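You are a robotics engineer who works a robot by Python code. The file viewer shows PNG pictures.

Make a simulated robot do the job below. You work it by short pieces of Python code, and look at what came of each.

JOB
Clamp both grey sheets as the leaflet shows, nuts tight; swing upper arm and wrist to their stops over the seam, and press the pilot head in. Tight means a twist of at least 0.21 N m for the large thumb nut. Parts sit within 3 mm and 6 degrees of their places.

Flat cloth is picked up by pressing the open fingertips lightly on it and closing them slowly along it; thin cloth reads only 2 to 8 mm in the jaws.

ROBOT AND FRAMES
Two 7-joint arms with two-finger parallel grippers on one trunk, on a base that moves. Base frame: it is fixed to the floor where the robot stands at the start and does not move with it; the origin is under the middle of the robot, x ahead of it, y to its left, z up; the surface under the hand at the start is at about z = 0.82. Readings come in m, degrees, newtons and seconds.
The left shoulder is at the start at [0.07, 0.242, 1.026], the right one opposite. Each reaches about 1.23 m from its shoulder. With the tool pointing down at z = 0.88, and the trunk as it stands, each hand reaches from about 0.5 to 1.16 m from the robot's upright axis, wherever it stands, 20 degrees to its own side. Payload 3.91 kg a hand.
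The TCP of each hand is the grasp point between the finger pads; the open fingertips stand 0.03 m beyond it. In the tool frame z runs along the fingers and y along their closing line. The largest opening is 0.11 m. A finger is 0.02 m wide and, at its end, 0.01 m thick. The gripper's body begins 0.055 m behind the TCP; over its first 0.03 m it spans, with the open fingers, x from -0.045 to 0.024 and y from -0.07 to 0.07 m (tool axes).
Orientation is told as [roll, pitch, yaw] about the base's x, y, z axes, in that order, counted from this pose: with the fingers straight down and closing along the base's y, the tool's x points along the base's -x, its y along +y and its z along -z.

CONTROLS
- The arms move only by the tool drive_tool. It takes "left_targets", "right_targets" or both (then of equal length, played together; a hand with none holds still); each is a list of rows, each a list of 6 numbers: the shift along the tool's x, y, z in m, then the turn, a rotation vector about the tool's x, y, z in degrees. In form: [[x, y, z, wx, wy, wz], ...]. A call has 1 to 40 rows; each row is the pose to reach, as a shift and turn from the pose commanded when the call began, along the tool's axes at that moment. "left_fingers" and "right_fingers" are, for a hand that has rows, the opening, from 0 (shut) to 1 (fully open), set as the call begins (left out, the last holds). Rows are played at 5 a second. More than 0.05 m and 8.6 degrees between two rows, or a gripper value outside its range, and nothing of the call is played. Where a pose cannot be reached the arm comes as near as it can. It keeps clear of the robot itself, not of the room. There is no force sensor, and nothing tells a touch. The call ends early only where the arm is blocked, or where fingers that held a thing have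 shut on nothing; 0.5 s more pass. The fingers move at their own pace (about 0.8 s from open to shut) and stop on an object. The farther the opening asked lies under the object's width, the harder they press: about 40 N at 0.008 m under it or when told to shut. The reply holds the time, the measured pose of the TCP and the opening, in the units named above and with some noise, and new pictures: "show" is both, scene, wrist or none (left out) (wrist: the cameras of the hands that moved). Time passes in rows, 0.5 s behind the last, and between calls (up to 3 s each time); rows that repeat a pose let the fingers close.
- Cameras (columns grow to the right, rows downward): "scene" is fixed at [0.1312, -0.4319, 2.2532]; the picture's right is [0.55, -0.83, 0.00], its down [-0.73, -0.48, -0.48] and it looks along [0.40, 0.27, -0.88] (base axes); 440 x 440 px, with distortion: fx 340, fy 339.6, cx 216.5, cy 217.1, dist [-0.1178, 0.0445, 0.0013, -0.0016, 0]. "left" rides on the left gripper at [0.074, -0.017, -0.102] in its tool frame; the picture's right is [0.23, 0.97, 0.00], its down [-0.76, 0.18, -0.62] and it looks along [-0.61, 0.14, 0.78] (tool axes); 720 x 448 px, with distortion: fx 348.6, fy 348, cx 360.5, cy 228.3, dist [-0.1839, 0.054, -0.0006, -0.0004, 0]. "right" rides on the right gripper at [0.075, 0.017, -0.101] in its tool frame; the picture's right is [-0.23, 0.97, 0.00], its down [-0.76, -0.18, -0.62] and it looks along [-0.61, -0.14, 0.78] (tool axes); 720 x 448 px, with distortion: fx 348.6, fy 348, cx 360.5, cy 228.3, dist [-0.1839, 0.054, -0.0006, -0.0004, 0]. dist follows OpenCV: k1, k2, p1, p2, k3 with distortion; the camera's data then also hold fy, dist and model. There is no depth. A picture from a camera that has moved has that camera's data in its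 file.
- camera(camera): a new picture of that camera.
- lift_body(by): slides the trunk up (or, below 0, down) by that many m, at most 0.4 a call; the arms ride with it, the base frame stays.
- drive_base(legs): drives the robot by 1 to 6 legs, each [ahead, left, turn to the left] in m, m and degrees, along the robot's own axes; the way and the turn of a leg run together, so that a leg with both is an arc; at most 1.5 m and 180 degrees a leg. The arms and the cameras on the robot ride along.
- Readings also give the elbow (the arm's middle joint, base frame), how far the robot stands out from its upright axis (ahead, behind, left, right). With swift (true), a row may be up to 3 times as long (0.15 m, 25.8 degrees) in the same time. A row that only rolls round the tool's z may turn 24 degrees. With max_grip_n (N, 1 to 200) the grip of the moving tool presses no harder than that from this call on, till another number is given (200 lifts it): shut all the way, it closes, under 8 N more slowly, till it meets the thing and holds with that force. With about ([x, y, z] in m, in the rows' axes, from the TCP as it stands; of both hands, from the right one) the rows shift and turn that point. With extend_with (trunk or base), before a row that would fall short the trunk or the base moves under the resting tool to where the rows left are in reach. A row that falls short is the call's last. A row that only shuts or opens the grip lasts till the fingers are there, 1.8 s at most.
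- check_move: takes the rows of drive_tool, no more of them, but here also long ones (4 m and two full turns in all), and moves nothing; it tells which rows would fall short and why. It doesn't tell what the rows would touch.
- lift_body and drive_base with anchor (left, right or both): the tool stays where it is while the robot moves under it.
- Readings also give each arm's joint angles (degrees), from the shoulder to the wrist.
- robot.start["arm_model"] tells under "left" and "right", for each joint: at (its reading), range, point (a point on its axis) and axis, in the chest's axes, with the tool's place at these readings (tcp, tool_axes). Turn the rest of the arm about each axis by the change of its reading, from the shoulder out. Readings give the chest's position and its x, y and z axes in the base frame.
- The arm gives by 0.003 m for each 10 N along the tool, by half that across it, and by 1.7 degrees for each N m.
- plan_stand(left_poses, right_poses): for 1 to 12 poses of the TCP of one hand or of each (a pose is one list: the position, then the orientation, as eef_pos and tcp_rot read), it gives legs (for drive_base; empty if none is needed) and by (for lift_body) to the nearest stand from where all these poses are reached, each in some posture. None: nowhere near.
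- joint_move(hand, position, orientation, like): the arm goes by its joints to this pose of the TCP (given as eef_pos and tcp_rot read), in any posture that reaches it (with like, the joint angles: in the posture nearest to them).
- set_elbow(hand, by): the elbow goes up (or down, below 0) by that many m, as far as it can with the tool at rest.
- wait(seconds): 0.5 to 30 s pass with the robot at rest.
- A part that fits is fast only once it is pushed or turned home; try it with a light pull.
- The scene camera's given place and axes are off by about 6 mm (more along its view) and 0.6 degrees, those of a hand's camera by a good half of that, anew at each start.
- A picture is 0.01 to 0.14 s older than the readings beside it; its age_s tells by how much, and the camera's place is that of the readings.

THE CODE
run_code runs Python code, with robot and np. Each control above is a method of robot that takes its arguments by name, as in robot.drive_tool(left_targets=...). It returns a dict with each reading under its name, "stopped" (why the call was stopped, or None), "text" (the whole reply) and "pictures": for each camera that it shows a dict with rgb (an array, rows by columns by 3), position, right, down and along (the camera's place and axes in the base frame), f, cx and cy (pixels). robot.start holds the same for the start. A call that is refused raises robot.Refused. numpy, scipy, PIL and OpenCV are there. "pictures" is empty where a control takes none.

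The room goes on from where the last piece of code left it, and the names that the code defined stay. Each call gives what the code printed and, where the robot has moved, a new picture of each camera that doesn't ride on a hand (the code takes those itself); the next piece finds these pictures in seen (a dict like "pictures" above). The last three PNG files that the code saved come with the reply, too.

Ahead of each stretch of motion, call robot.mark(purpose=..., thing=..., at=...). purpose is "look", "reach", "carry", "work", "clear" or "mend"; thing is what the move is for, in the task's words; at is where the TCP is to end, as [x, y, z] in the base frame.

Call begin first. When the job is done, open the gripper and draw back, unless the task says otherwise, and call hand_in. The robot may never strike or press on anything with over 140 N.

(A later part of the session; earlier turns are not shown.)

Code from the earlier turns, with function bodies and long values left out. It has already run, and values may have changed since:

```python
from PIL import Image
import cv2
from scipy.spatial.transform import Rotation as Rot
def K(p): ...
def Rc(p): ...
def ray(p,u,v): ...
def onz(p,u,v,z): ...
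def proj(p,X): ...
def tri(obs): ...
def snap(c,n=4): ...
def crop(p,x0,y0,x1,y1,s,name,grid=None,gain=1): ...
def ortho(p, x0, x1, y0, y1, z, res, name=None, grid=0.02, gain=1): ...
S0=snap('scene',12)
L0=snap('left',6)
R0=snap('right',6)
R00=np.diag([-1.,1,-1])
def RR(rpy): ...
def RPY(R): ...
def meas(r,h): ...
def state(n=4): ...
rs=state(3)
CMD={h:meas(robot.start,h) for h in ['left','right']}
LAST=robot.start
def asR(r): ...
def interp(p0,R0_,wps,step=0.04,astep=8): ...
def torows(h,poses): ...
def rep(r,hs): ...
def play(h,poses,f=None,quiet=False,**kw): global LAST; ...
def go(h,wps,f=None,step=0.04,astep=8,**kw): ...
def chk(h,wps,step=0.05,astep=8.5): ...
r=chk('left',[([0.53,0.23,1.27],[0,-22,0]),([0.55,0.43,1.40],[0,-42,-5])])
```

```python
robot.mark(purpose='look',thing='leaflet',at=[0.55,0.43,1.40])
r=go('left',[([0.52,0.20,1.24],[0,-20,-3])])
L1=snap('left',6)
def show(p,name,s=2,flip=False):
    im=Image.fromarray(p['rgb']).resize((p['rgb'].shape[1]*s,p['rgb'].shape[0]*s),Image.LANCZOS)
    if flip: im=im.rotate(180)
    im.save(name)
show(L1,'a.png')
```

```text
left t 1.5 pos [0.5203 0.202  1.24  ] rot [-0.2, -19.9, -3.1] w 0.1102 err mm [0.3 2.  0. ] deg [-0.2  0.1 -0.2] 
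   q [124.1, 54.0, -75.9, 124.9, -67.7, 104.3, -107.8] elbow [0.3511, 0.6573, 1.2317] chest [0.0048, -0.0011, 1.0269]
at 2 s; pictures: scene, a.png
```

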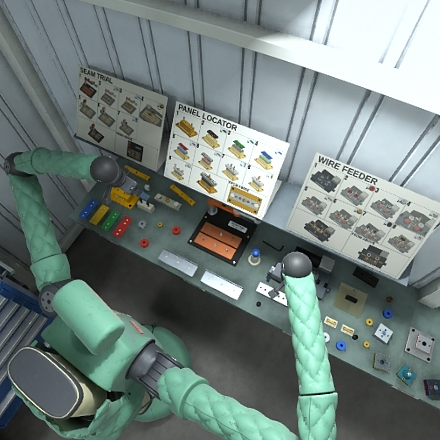

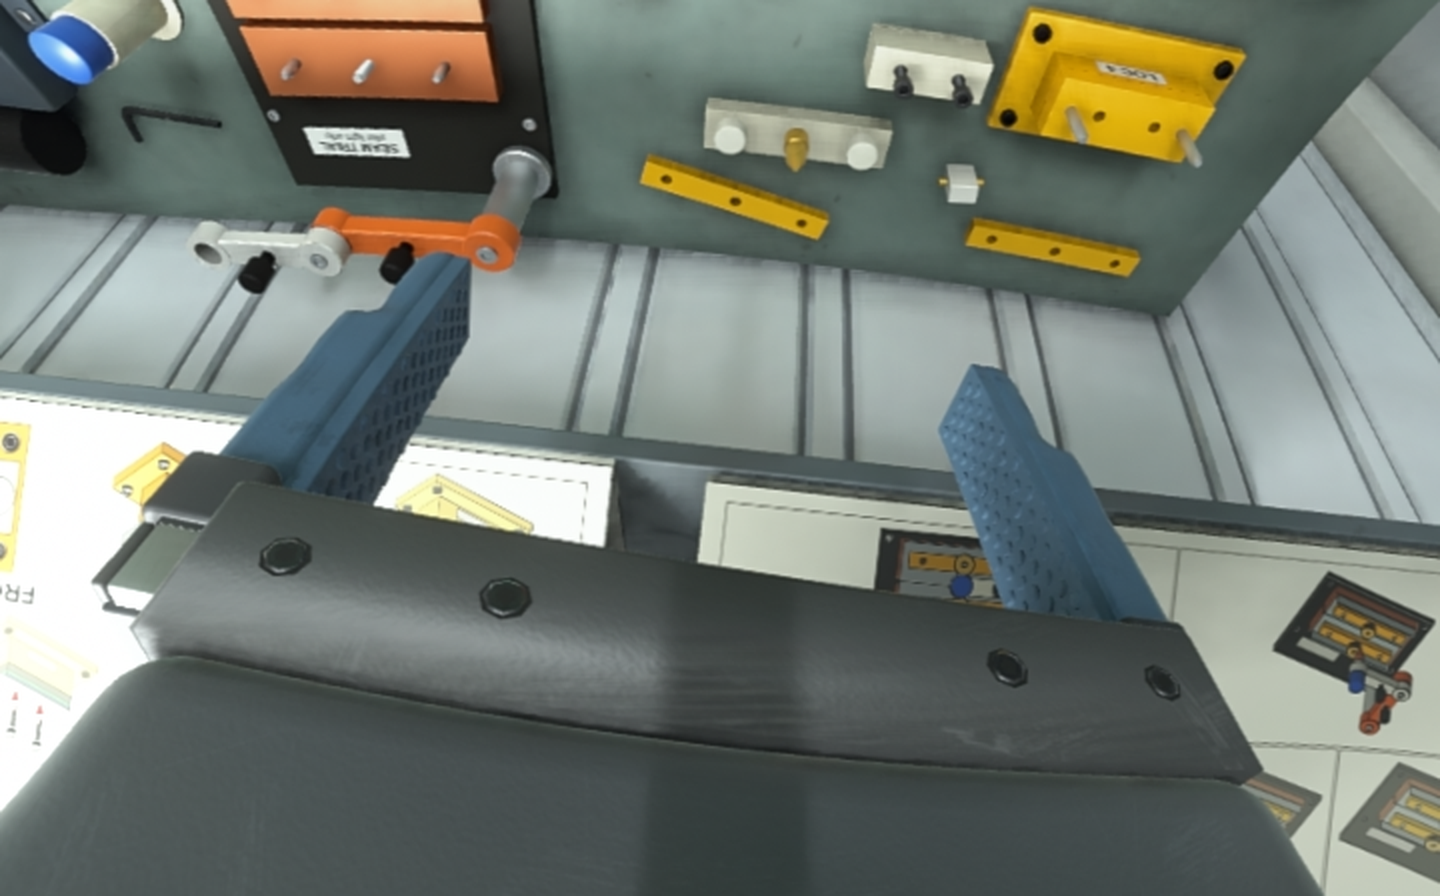

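```python
S1=snap('scene',8)
# correct scene camera rotation using hand-camera points
def corr(p,rv):
    q=dict(p);R=Rot.from_rotvec(rv).as_matrix()
    for k in ['right','down','along']: q[k]=R@p[k]
    return q
from scipy.optimize import least_squares
pts=[(onz(L0,329.5,105.3,0.828),(190.3,240.5)),(onz(L0,135.3,88.3,0.828),(233.7,261.7)),(onz(L0,320.5,208.5,0.828),(205.3,216.5)),(onz(R0,407.5,16.5,0.83),(258,303.5)),(onz(R0,127.5,126,0.835),(341,345.3)),(onz(L0,523.3,33,0.835),(143.7,241.7))]
s=least_squares(lambda rv:np.concatenate([proj(corr(S0,rv),X)[0]-uv for X,uv in pts]),np.zeros(3)); print(np.degrees(s.x),s.fun)
SRV=s.x; Sc=corr(S1,SRV)
print(tri([(Sc,156,171),(L1,353,240.5)]))
print(tri([(Sc,164,176),(L1,307,230)]))
print(tri([(Sc,98,142.5),(L1,665,286)]))
```

```text
[ 0.1424  0.9315 -0.1496] [-0.1297 -0.3618  0.2678 -0.1679 -0.2797 -0.3925  0.7591  0.6022  0.0553
  0.2346 -0.6952  0.0087]
(array([0.6549, 0.2107, 1.1716]), [np.float64(0.0013608866350397477), np.float64(0.001360886635039752)])
(array([0.6558, 0.1726, 1.1671]), [np.float64(0.0022386605545048886), np.float64(0.002238660554504864)])
(array([0.6309, 0.4976, 1.1874]), [np.float64(0.0009877469047551541), np.float64(0.000987746904755035)])
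at 2 s; pictures: none, as the robot has not moved
```

```python
BR=np.array([0.655,0.211,1.171]); BL=onz(Sc,76.5,134,1.171); print(BL)
e1=(BL-BR)/np.linalg.norm(BL-BR)
for z in [1.38,1.4,1.42,1.44,1.46]:
    T=onz(Sc,167.5,97,z); print(z,T,(T-BR)@e1)
TR=onz(Sc,167.5,97,1.425)
def campose(h,p,R,ref):
    # ref: picture, with tool pose
    pic,(p0,R0_)=ref
    q=dict(pic); q['position']=p+R@R0_.T@(pic['position']-p0)
    for k in ['right','down','along']: q[k]=R@R0_.T@pic[k]
    return q
REF={'left':(L0,meas(robot.start,'left')),'right':(R0,meas(robot.start,'right'))}
def simview(p,rpy):
    q=campose('left',np.array(p),RR(rpy),REF['left'])
    a,b=np.meshgrid(np.linspace(0,1,700),np.linspace(0,1,500))
    X=BR+a.reshape(-1,1)*(BL-BR)+b.reshape(-1,1)*(TR-BR)
    uv=proj(Sc,X).round().astype(int); col=S1['rgb'][uv[:,1],uv[:,0]]
    w=proj(q,X).round().astype(int); ok=(w[:,0]>=0)&(w[:,0]<720)&(w[:,1]>=0)&(w[:,1]<448)
    im=L1['rgb'].copy(); im[w[ok,1],w[ok,0]]=col[ok]
    m=np.zeros((448,720),np.uint8); cv2.fillPoly(m,[np.array([(0,405),(70,330),(47,290),(90,227),(110,226),(170,157),(190,155),(215,126),(235,128),(235,168),(187,251),(502,304),(470,215),(487,183),(500,186),(582,310),(590,312),(631,385),(660,447),(0,447)])],1)
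    im[m>0]=L1['rgb'][m>0]
    return im
ims=[simview([0.54,0.40,1.45],[0,-42,-5]),simview([0.53,0.38,1.42],[0,-50,-5]),simview([0.52,0.37,1.35],[0,-62,-5]),simview([0.51,0.37,1.40],[-8,-53,0])]
Image.fromarray(np.vstack([np.hstack(ims[:2]),np.hstack(ims[2:])])).save('a.png')
```

```text
[0.6247 0.6269 1.171 ]
1.38 [0.8418 0.261  1.38  ] 0.03628398028206424
1.4 [0.8255 0.2451 1.4   ] 0.021637828232212823
1.42 [0.8093 0.2292 1.42  ] 0.006991676182361407
1.44 [0.793  0.2134 1.44  ] -0.007654475867490002
1.46 [0.7767 0.1975 1.46  ] -0.02230062791734141
at 2 s; pictures: a.png
```

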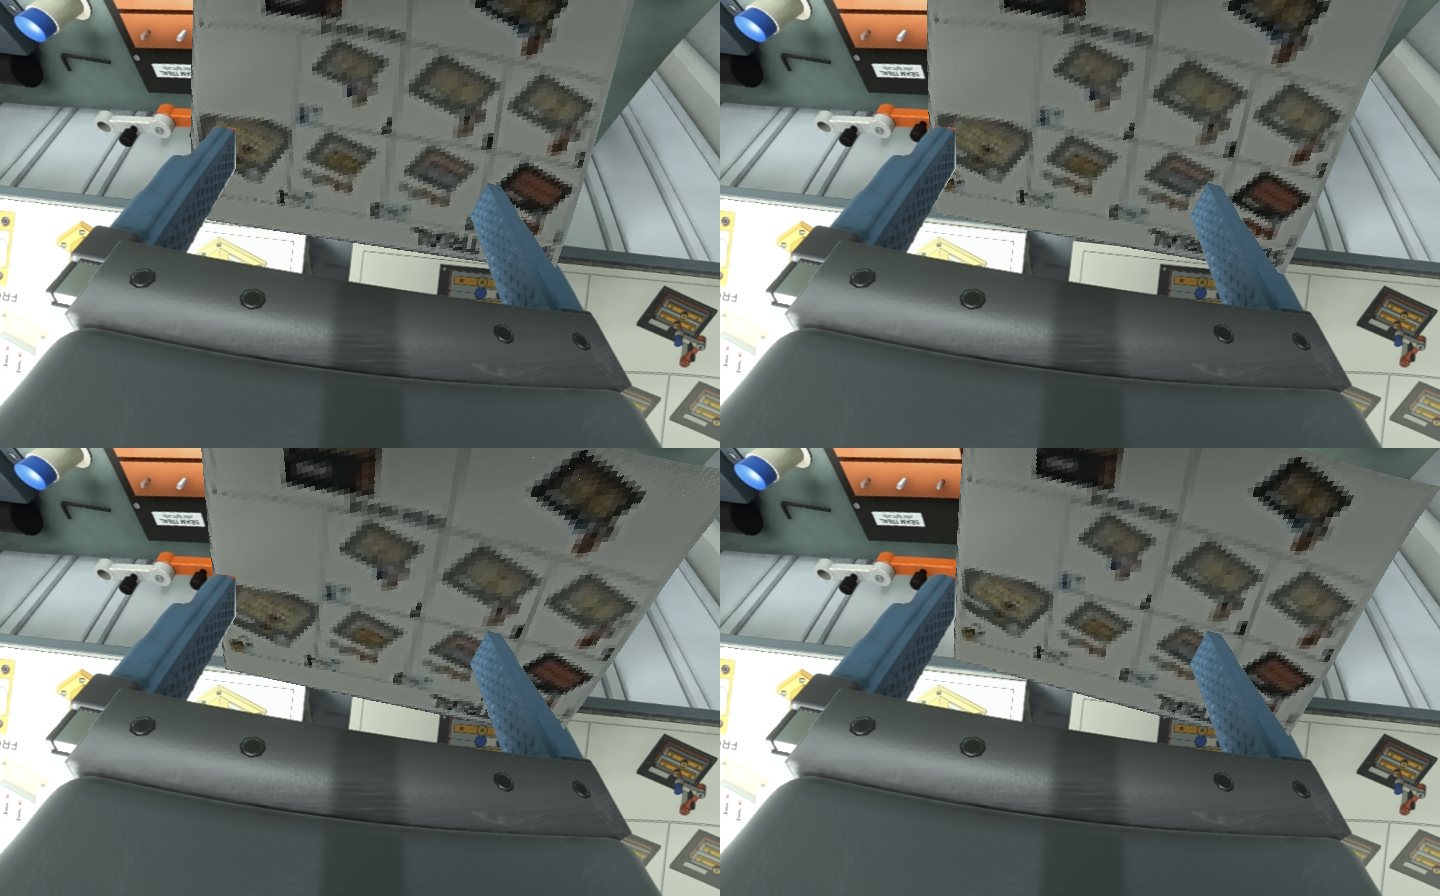

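```python
robot.mark(purpose='look',thing='leaflet',at=[0.59,0.35,1.44])
r=go('left',[([0.555,0.32,1.33],[0,-38,-5])])
L2=snap('left',8)
r=go('left',[([0.59,0.35,1.44],[0,-50,-5])])
L3=snap('left',8)
def rect(p,a0,a1,b0,b1,res,name,gain=1.3):
    W=np.linalg.norm(BL-BR);H=np.linalg.norm(TR-BR)
    a,b=np.meshgrid(np.arange(a1,a0,-res/W),np.arange(b1,b0,-res/H))
    X=BR+a.reshape(-1,1)*(BL-BR)+b.reshape(-1,1)*(TR-BR)
    w=proj(p,X).astype(np.float32)
    im=cv2.remap(p['rgb'],w[:,0].reshape(a.shape),w[:,1].reshape(a.shape),cv2.INTER_LANCZOS4)
    Image.fromarray(np.clip(im*gain,0,255).astype(np.uint8)).save(name)
rect(L2,-0.02,1.02,-0.05,0.7,0.0003,'a.png')
rect(L3,-0.02,1.02,0.3,1.05,0.0003,'b.png')
show(L3,'c.png',2,True)
```

```text
left t 3.6 pos [0.5537 0.322  1.3304] rot [0.1, -37.9, -4.9] w 0.1102 err mm [-1.3  2.   0.4] deg [0.1 0.1 0.2] 
   q [126.7, 64.0, -71.8, 119.6, -80.4, 102.5, -127.0] elbow [0.2832, 0.7135, 1.1954] chest [0.0057, -0.0006, 1.0246]
left t 4.6 pos [0.5893 0.3516 1.4395] rot [-0.2, -50.0, -4.8] w 0.1102 err mm [-0.7  1.6 -0.5] deg [-0.1  0.   0. ] 
   q [129.6, 61.1, -69.6, 109.4, -88.4, 99.2, -135.4] elbow [0.2874, 0.6953, 1.2227] chest [0.0061, -0.0003, 1.0257]
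at 5 s; pictures: scene, a.png, b.png, c.png
```

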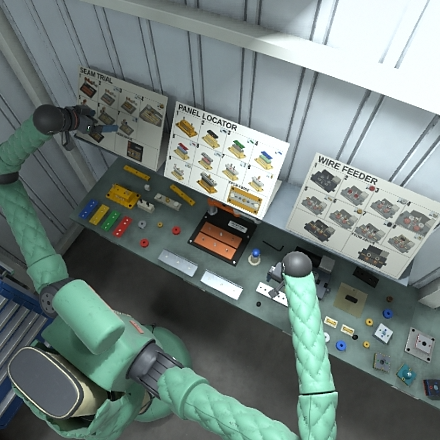

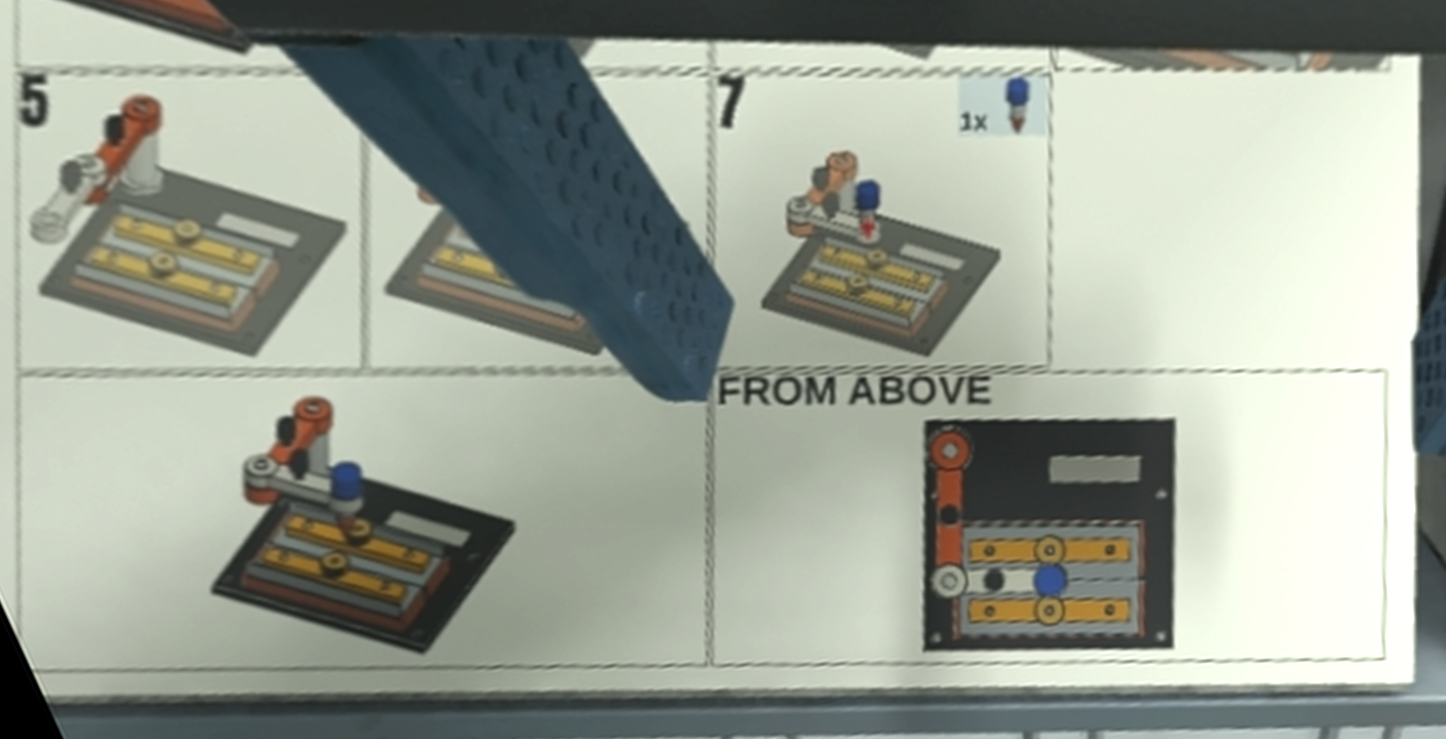

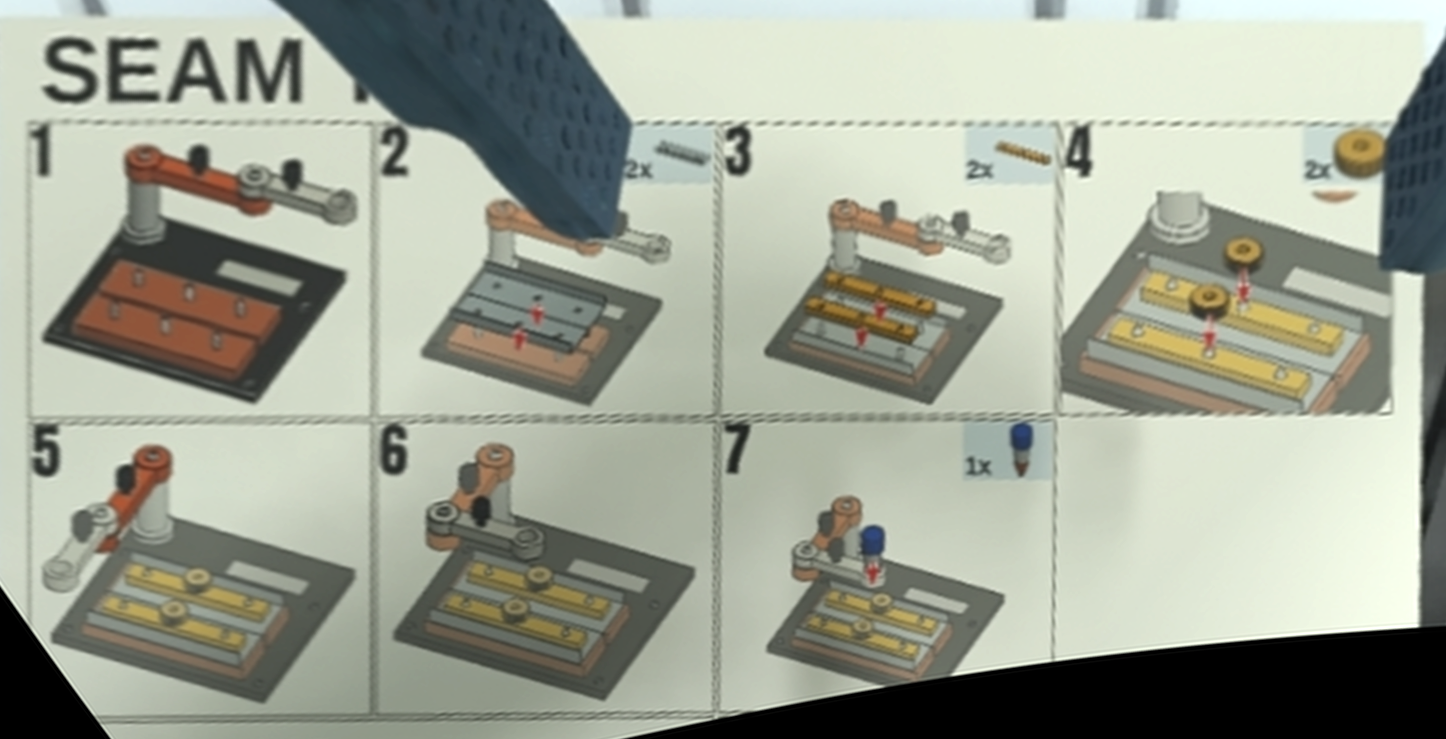

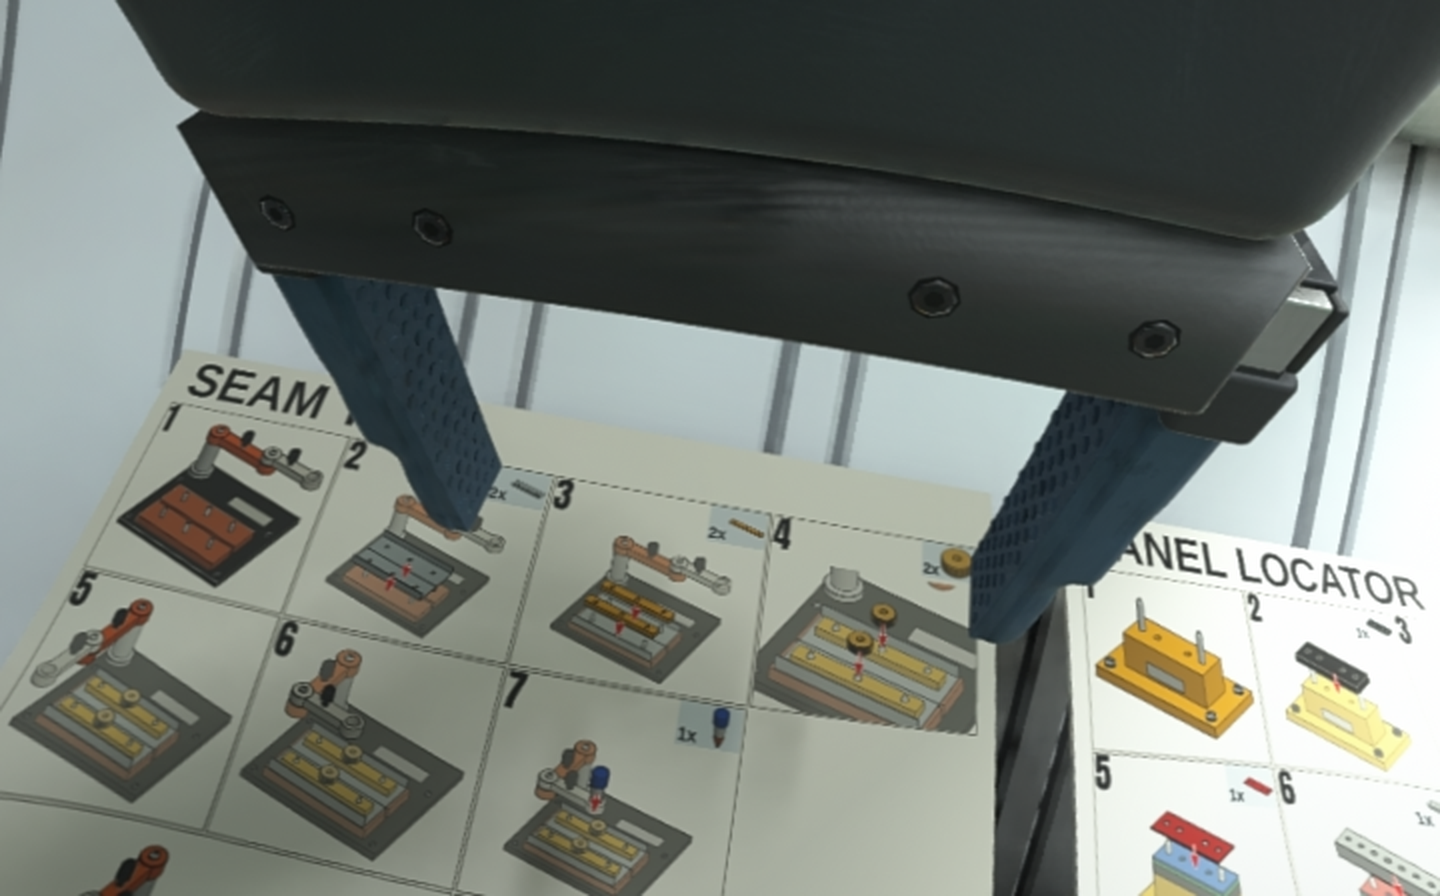

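```python
rect(L3,0.0,0.26,0.6,0.92,0.00008,'a.png',1.5)
rect(L3,0.25,0.76,0.6,0.92,0.00014,'b.png',1.5)
rect(L2,0.12,0.38,0.02,0.30,0.00008,'c.png',1.4)
```

```text
at 5 s; pictures: a.png, b.png, c.png
```

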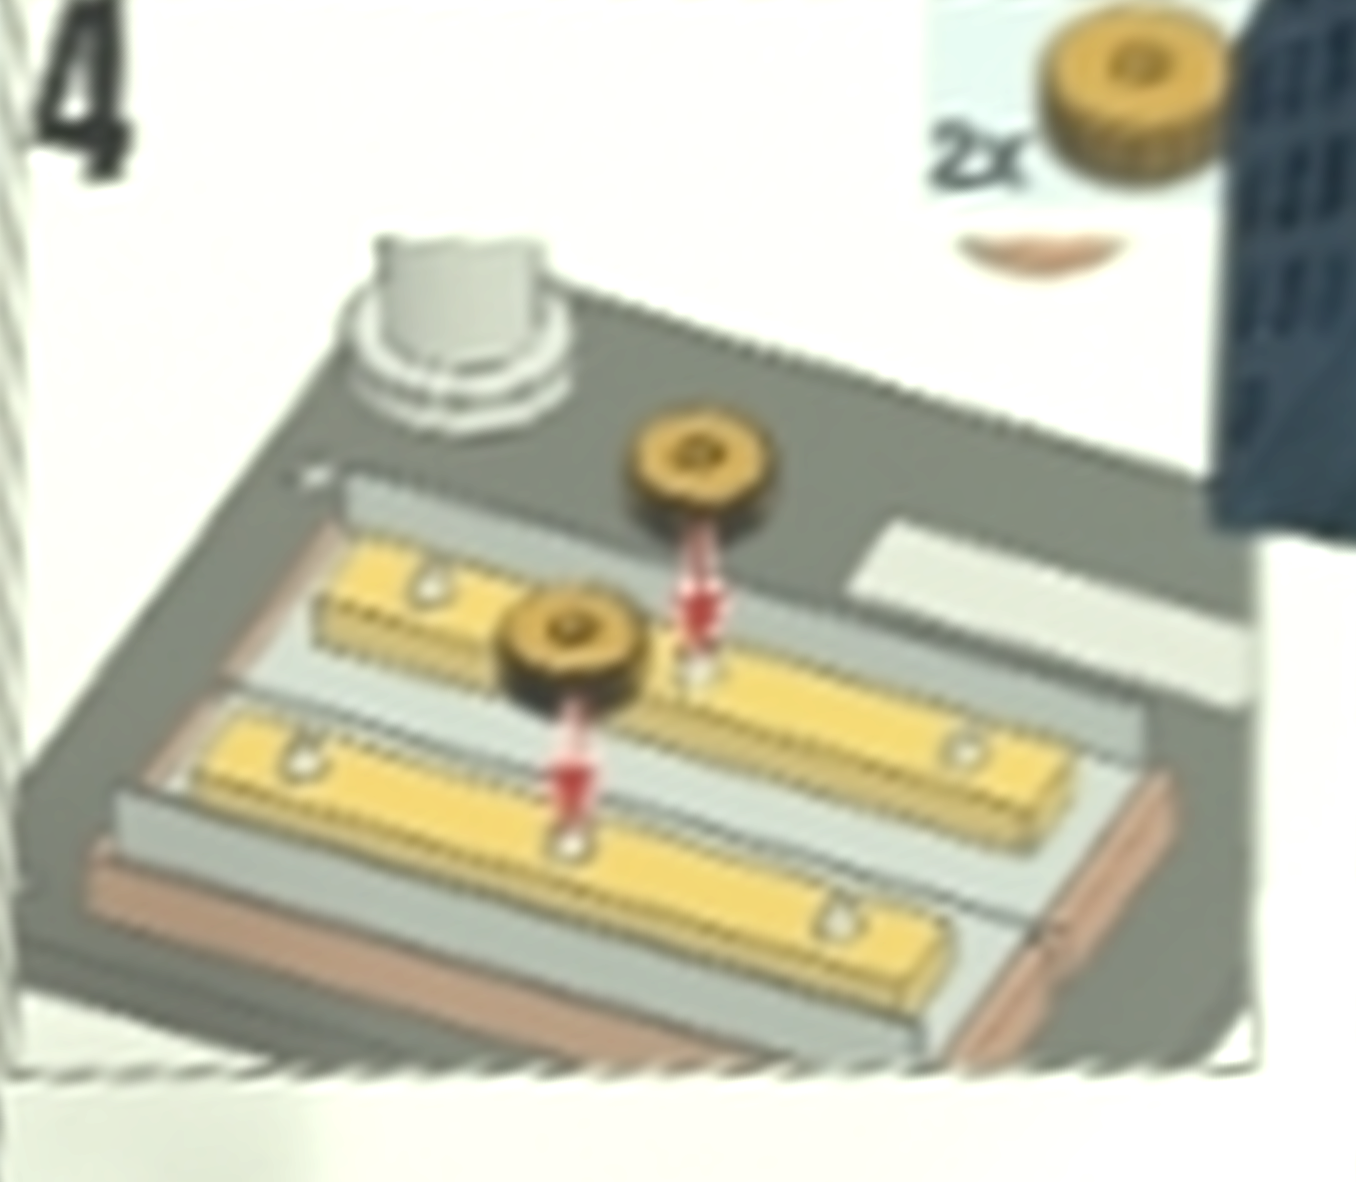

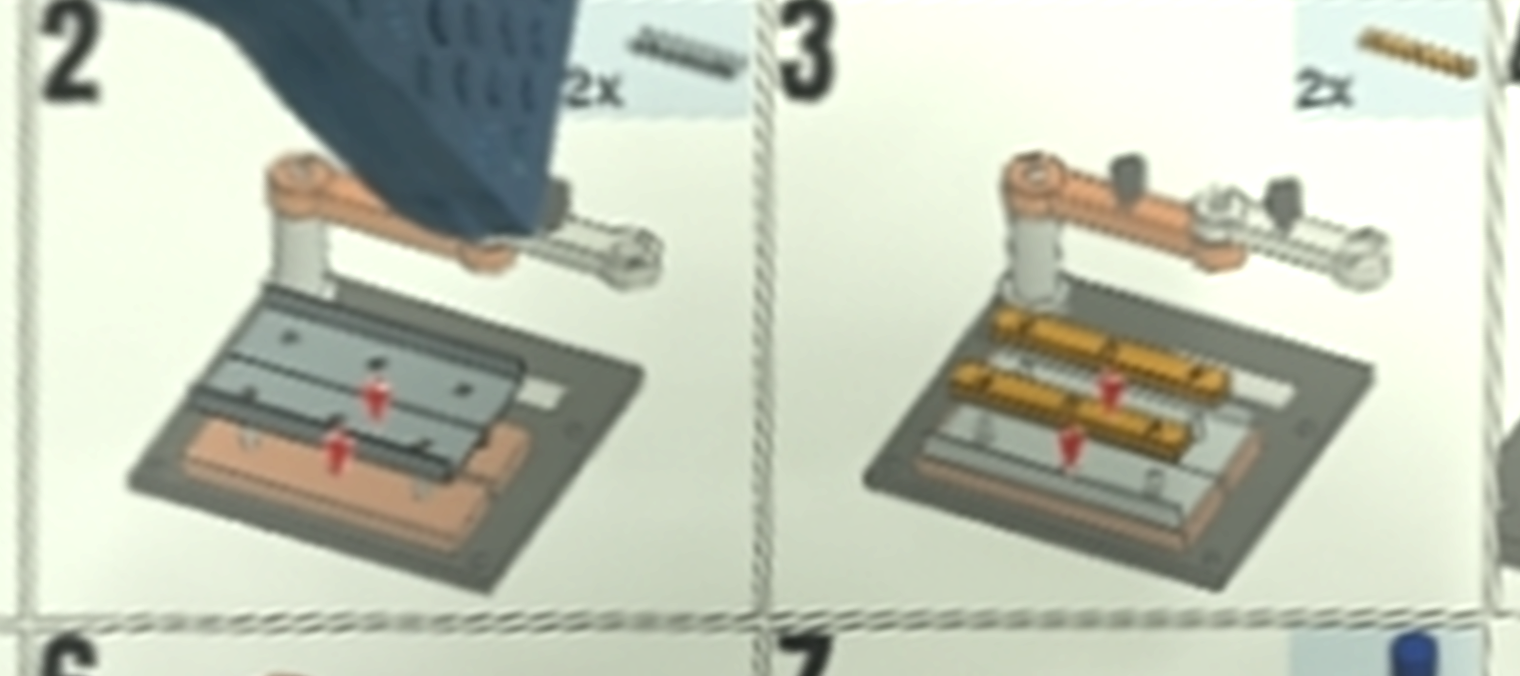

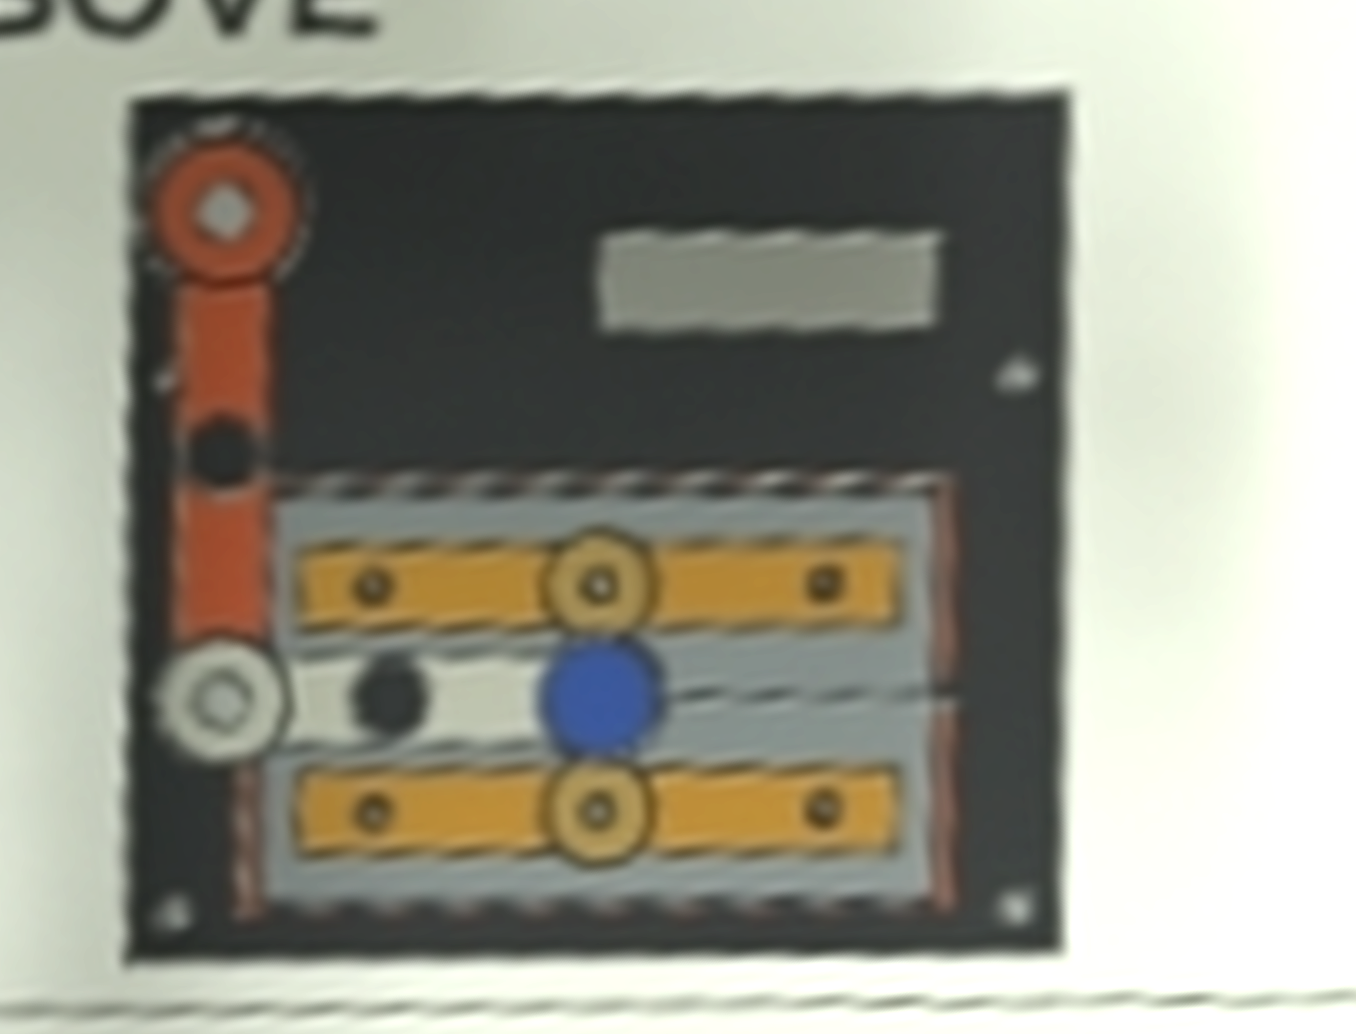

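```python
ps=[robot.camera(camera='left')['pictures']['left'] for i in range(8)]
for p in ps: print(p['position'],p['along'],p['right'],p['age_s'])
crop(L0,115,65,355,255,6,'a.png',10)
crop(L1,85,0,295,160,7,'b.png',10)
crop(L1,300,0,640,260,4,'c.png',20,1.3)
```

```text
[0.4634 0.3453 1.4489] [ 0.9978  0.0531 -0.0387] [-0.0591  0.9829 -0.1747] 0.035
[0.4634 0.3453 1.4489] [ 0.9978  0.0531 -0.0387] [-0.0591  0.9829 -0.1747] 0.035
[0.4634 0.3453 1.4489] [ 0.9978  0.0531 -0.0387] [-0.0591  0.9829 -0.1747] 0.035
[0.4634 0.3453 1.4489] [ 0.9978  0.0531 -0.0387] [-0.0591  0.9829 -0.1747] 0.035
[0.4634 0.3453 1.4489] [ 0.9978  0.0531 -0.0387] [-0.0591  0.9829 -0.1747] 0.035
[0.4634 0.3453 1.4489] [ 0.9978  0.0531 -0.0387] [-0.0591  0.9829 -0.1747] 0.035
[0.4634 0.3453 1.4489] [ 0.9978  0.0531 -0.0387] [-0.0591  0.9829 -0.1747] 0.035
[0.4634 0.3453 1.4489] [ 0.9978  0.0531 -0.0387] [-0.0591  0.9829 -0.1747] 0.035
at 5 s; pictures: a.png, b.png, c.png
```

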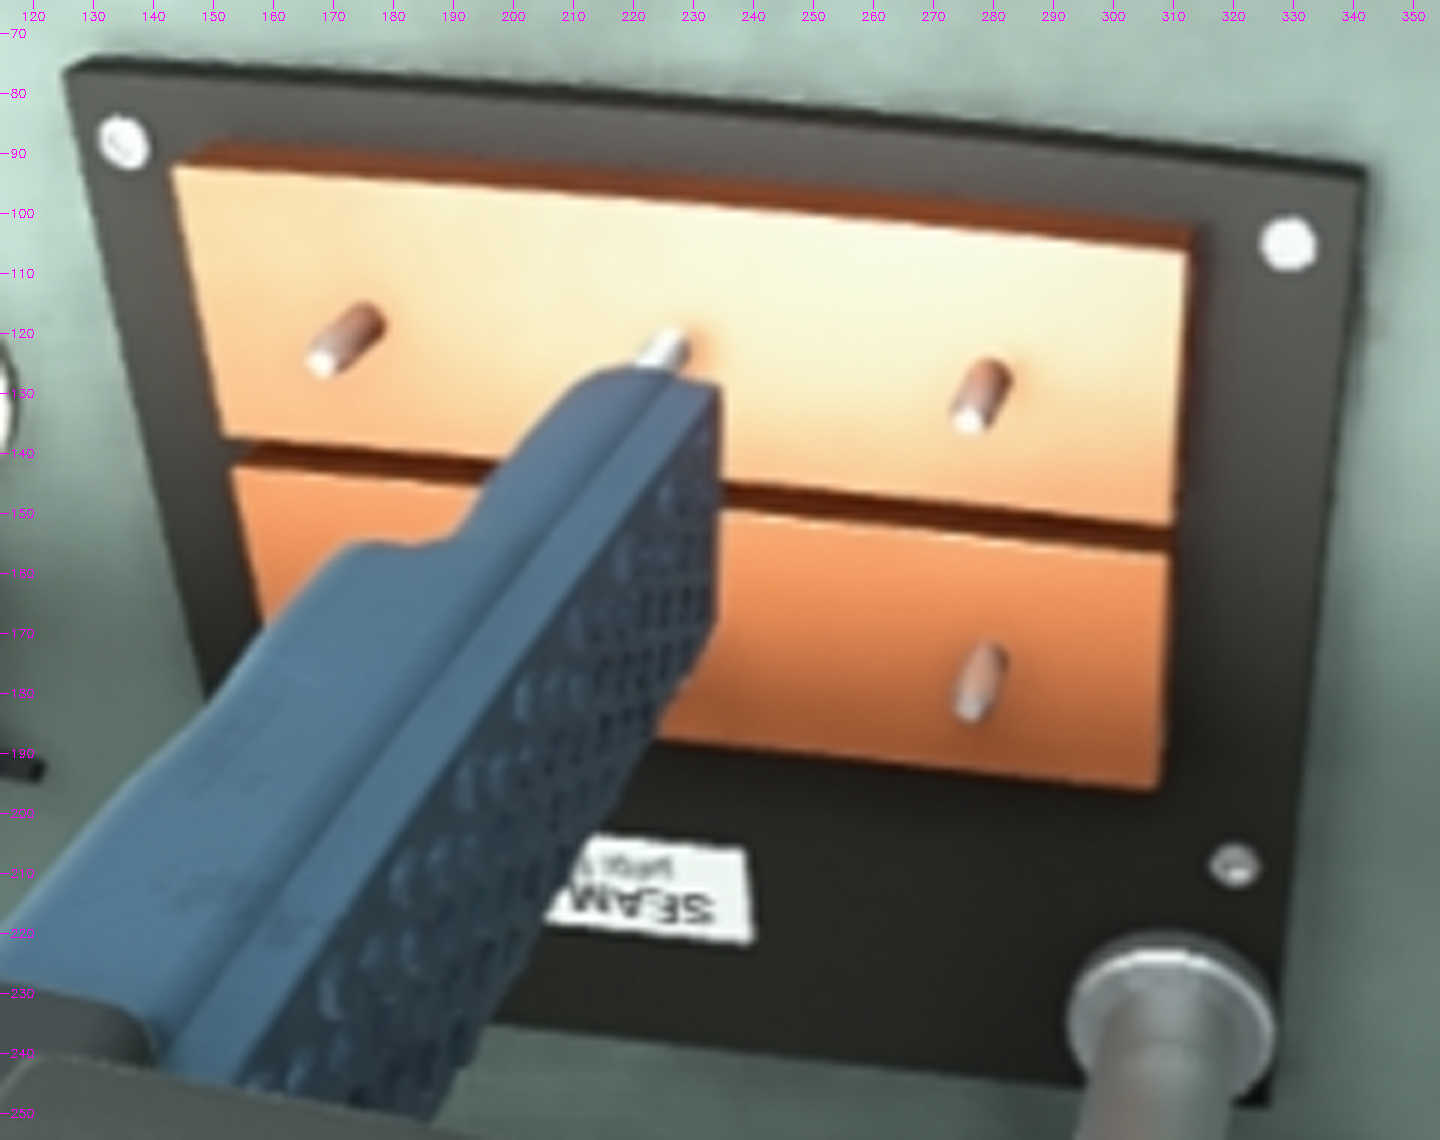

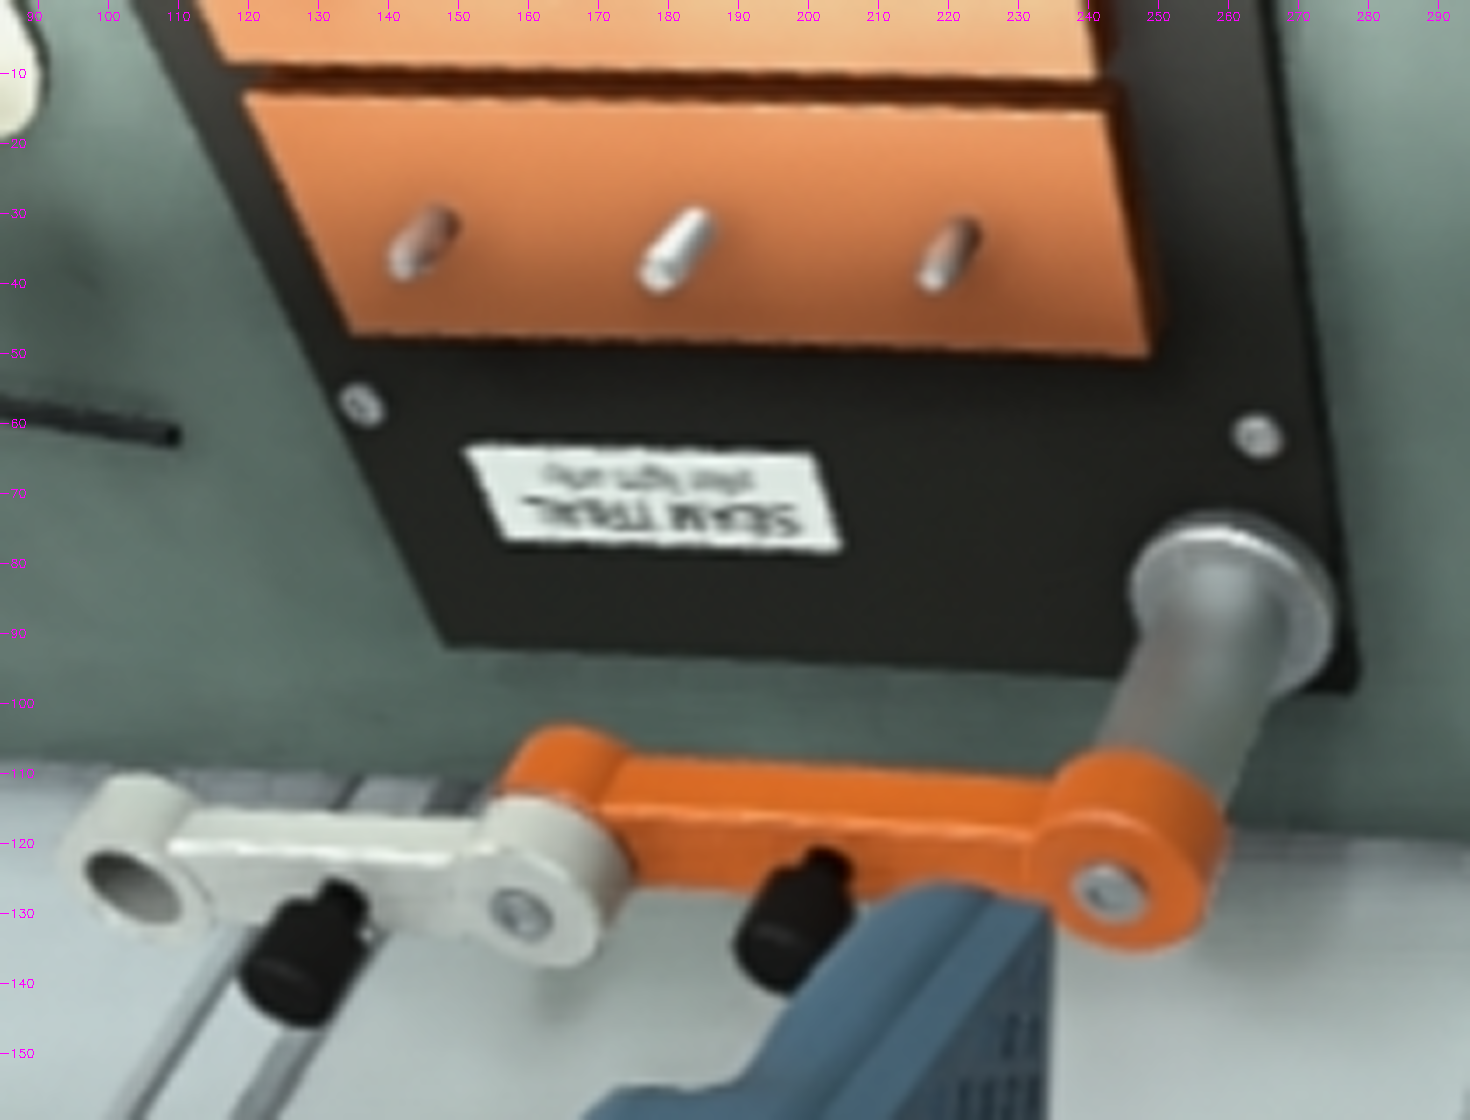

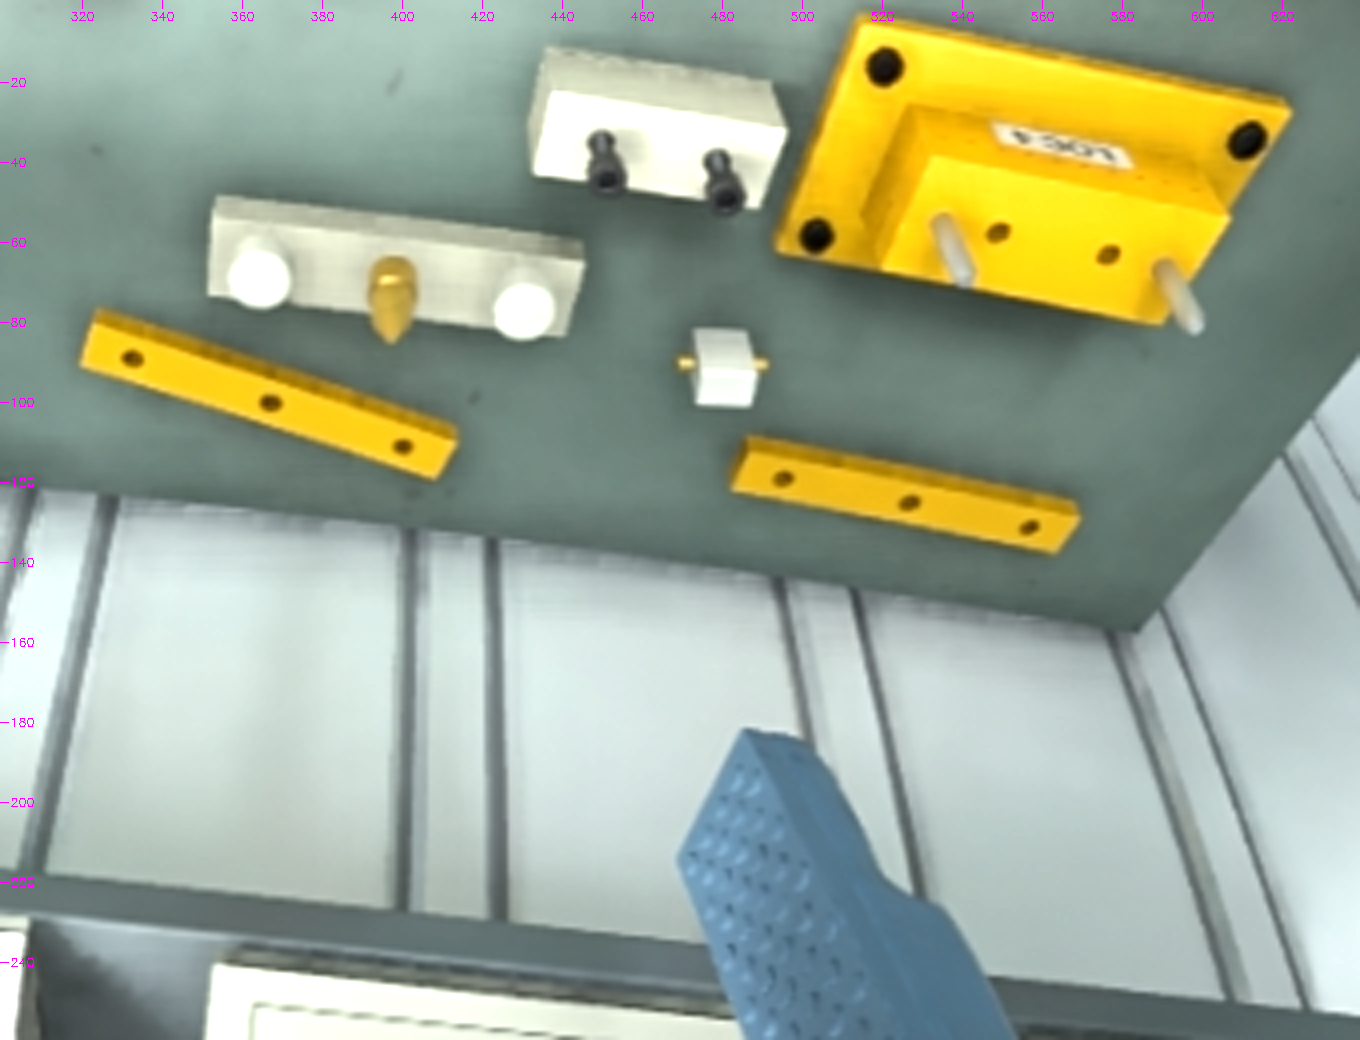

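```python
def snap(c,n=1): return robot.camera(camera=c)['pictures'][c]
def mount(pic,pose):
    p,R=pose; return R.T@(pic['position']-p), R.T@Rc(pic)
ml=[mount(L0,meas(robot.start,'left')),mount(L1,(np.array([0.5203,0.202,1.24]),RR([-0.2,-19.9,-3.1]))),mount(L2,(np.array([0.5537,0.322,1.3304]),RR([0.1,-37.9,-4.9]))),mount(L3,meas(LAST,'left'))]
for m in ml: print(m[0],m[1].T.ravel())
R3=snap('right')
mr=[mount(R0,meas(robot.start,'right')),mount(R3,meas(LAST,'right'))]
for m in mr: print(m[0],m[1].T.ravel())
print(LAST['text'])
MN={'left':(np.mean([m[0] for m in ml],0),Rot.from_matrix([m[1] for m in ml]).mean().as_matrix()),'right':(np.mean([m[0] for m in mr],0),Rot.from_matrix([m[1] for m in mr]).mean().as_matrix())}
def mk(pic,pos,R):
    q=dict(pic);q['position']=np.array(pos);q['right'],q['down'],q['along']=R[:,0],R[:,1],R[:,2];return q
for h,pic in [('left',L0),('right',R0)]:
    print(proj(mk(pic,*MN[h]),[[0.01,-0.055,0.03],[-0.01,-0.055,0.03],[0.01,0.055,0.03],[-0.01,0.055,0.03]]))
crop(L1,170,110,530,310,4,'a.png',10)
crop(R0,190,100,550,300,4,'b.png',10)
```

```text
[ 0.0742 -0.0155 -0.1018] [ 0.2251  0.9743 -0.0002 -0.7624  0.176  -0.6227 -0.6066  0.1404  0.7824]
[ 0.0744 -0.018  -0.1022] [ 0.2267  0.9739 -0.0007 -0.7616  0.1768 -0.6236 -0.6072  0.1419  0.7817]
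[ 0.0753 -0.0173 -0.1034] [ 0.2271  0.9739 -0.0001 -0.7613  0.1775 -0.6238 -0.6074  0.1418  0.7817]
[ 0.0731 -0.0172 -0.1017] [ 0.2246  0.9745  0.0008 -0.7627  0.1762 -0.6224 -0.6066  0.1391  0.7827]
[ 0.0746  0.0174 -0.101 ] [-0.2256  0.9742  0.0014 -0.7624 -0.1757 -0.6228 -0.6065 -0.1415  0.7825]
[ 0.0729  0.0169 -0.1014] [-0.2272  0.9739  0.0013 -0.7629 -0.1771 -0.6219 -0.6054 -0.1421  0.7832]
time: 4.6
left_eef_pos: [0.5893, 0.3516, 1.4395]
left_tcp_rot: [-0.2, -50.0, -4.8]
left_width: 0.1102
left_joint angles: [129.6, 61.1, -69.6, 109.4, -88.4, 99.2, -135.4]
left_elbow: [0.2874, 0.6953, 1.2227]
right_eef_pos: [0.5364, -0.4331, 1.1354]
right_tcp_rot: [0.1, 0.0, 0.1]
right_width: 0.1099
right_joint angles: [-2.4, 118.4, 23.4, 120.3, -55.6, 91.4, -142.7]
right_elbow: [0.117, -0.7119, 1.2932]
left joints allow a turn about the tool's z of: [30.0, -300.0]
trunk travel left (down, up): [-0.471, 0.469]
robot x, y, heading: [0.0006, -0.0043, 0.0]
stands out: [0.624, 0.27, 0.791, 0.812]
chest position: [0.0061, -0.0003, 1.0257]
chest axes: [[1.0, 0.0, -0.0057], [0.0, 1.0, 0.0004], [0.0057, -0.0004, 1.0]]
[[234.3871 130.236 ]
 [233.2853 171.846 ]
 [484.0606 182.2533]
 [466.643  216.8792]]
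[[235.7882 182.8891]
 [253.4298 217.7423]
 [487.3086 130.5926]
 [488.4061 172.5122]]
at 5 s; pictures: a.png, b.png
```

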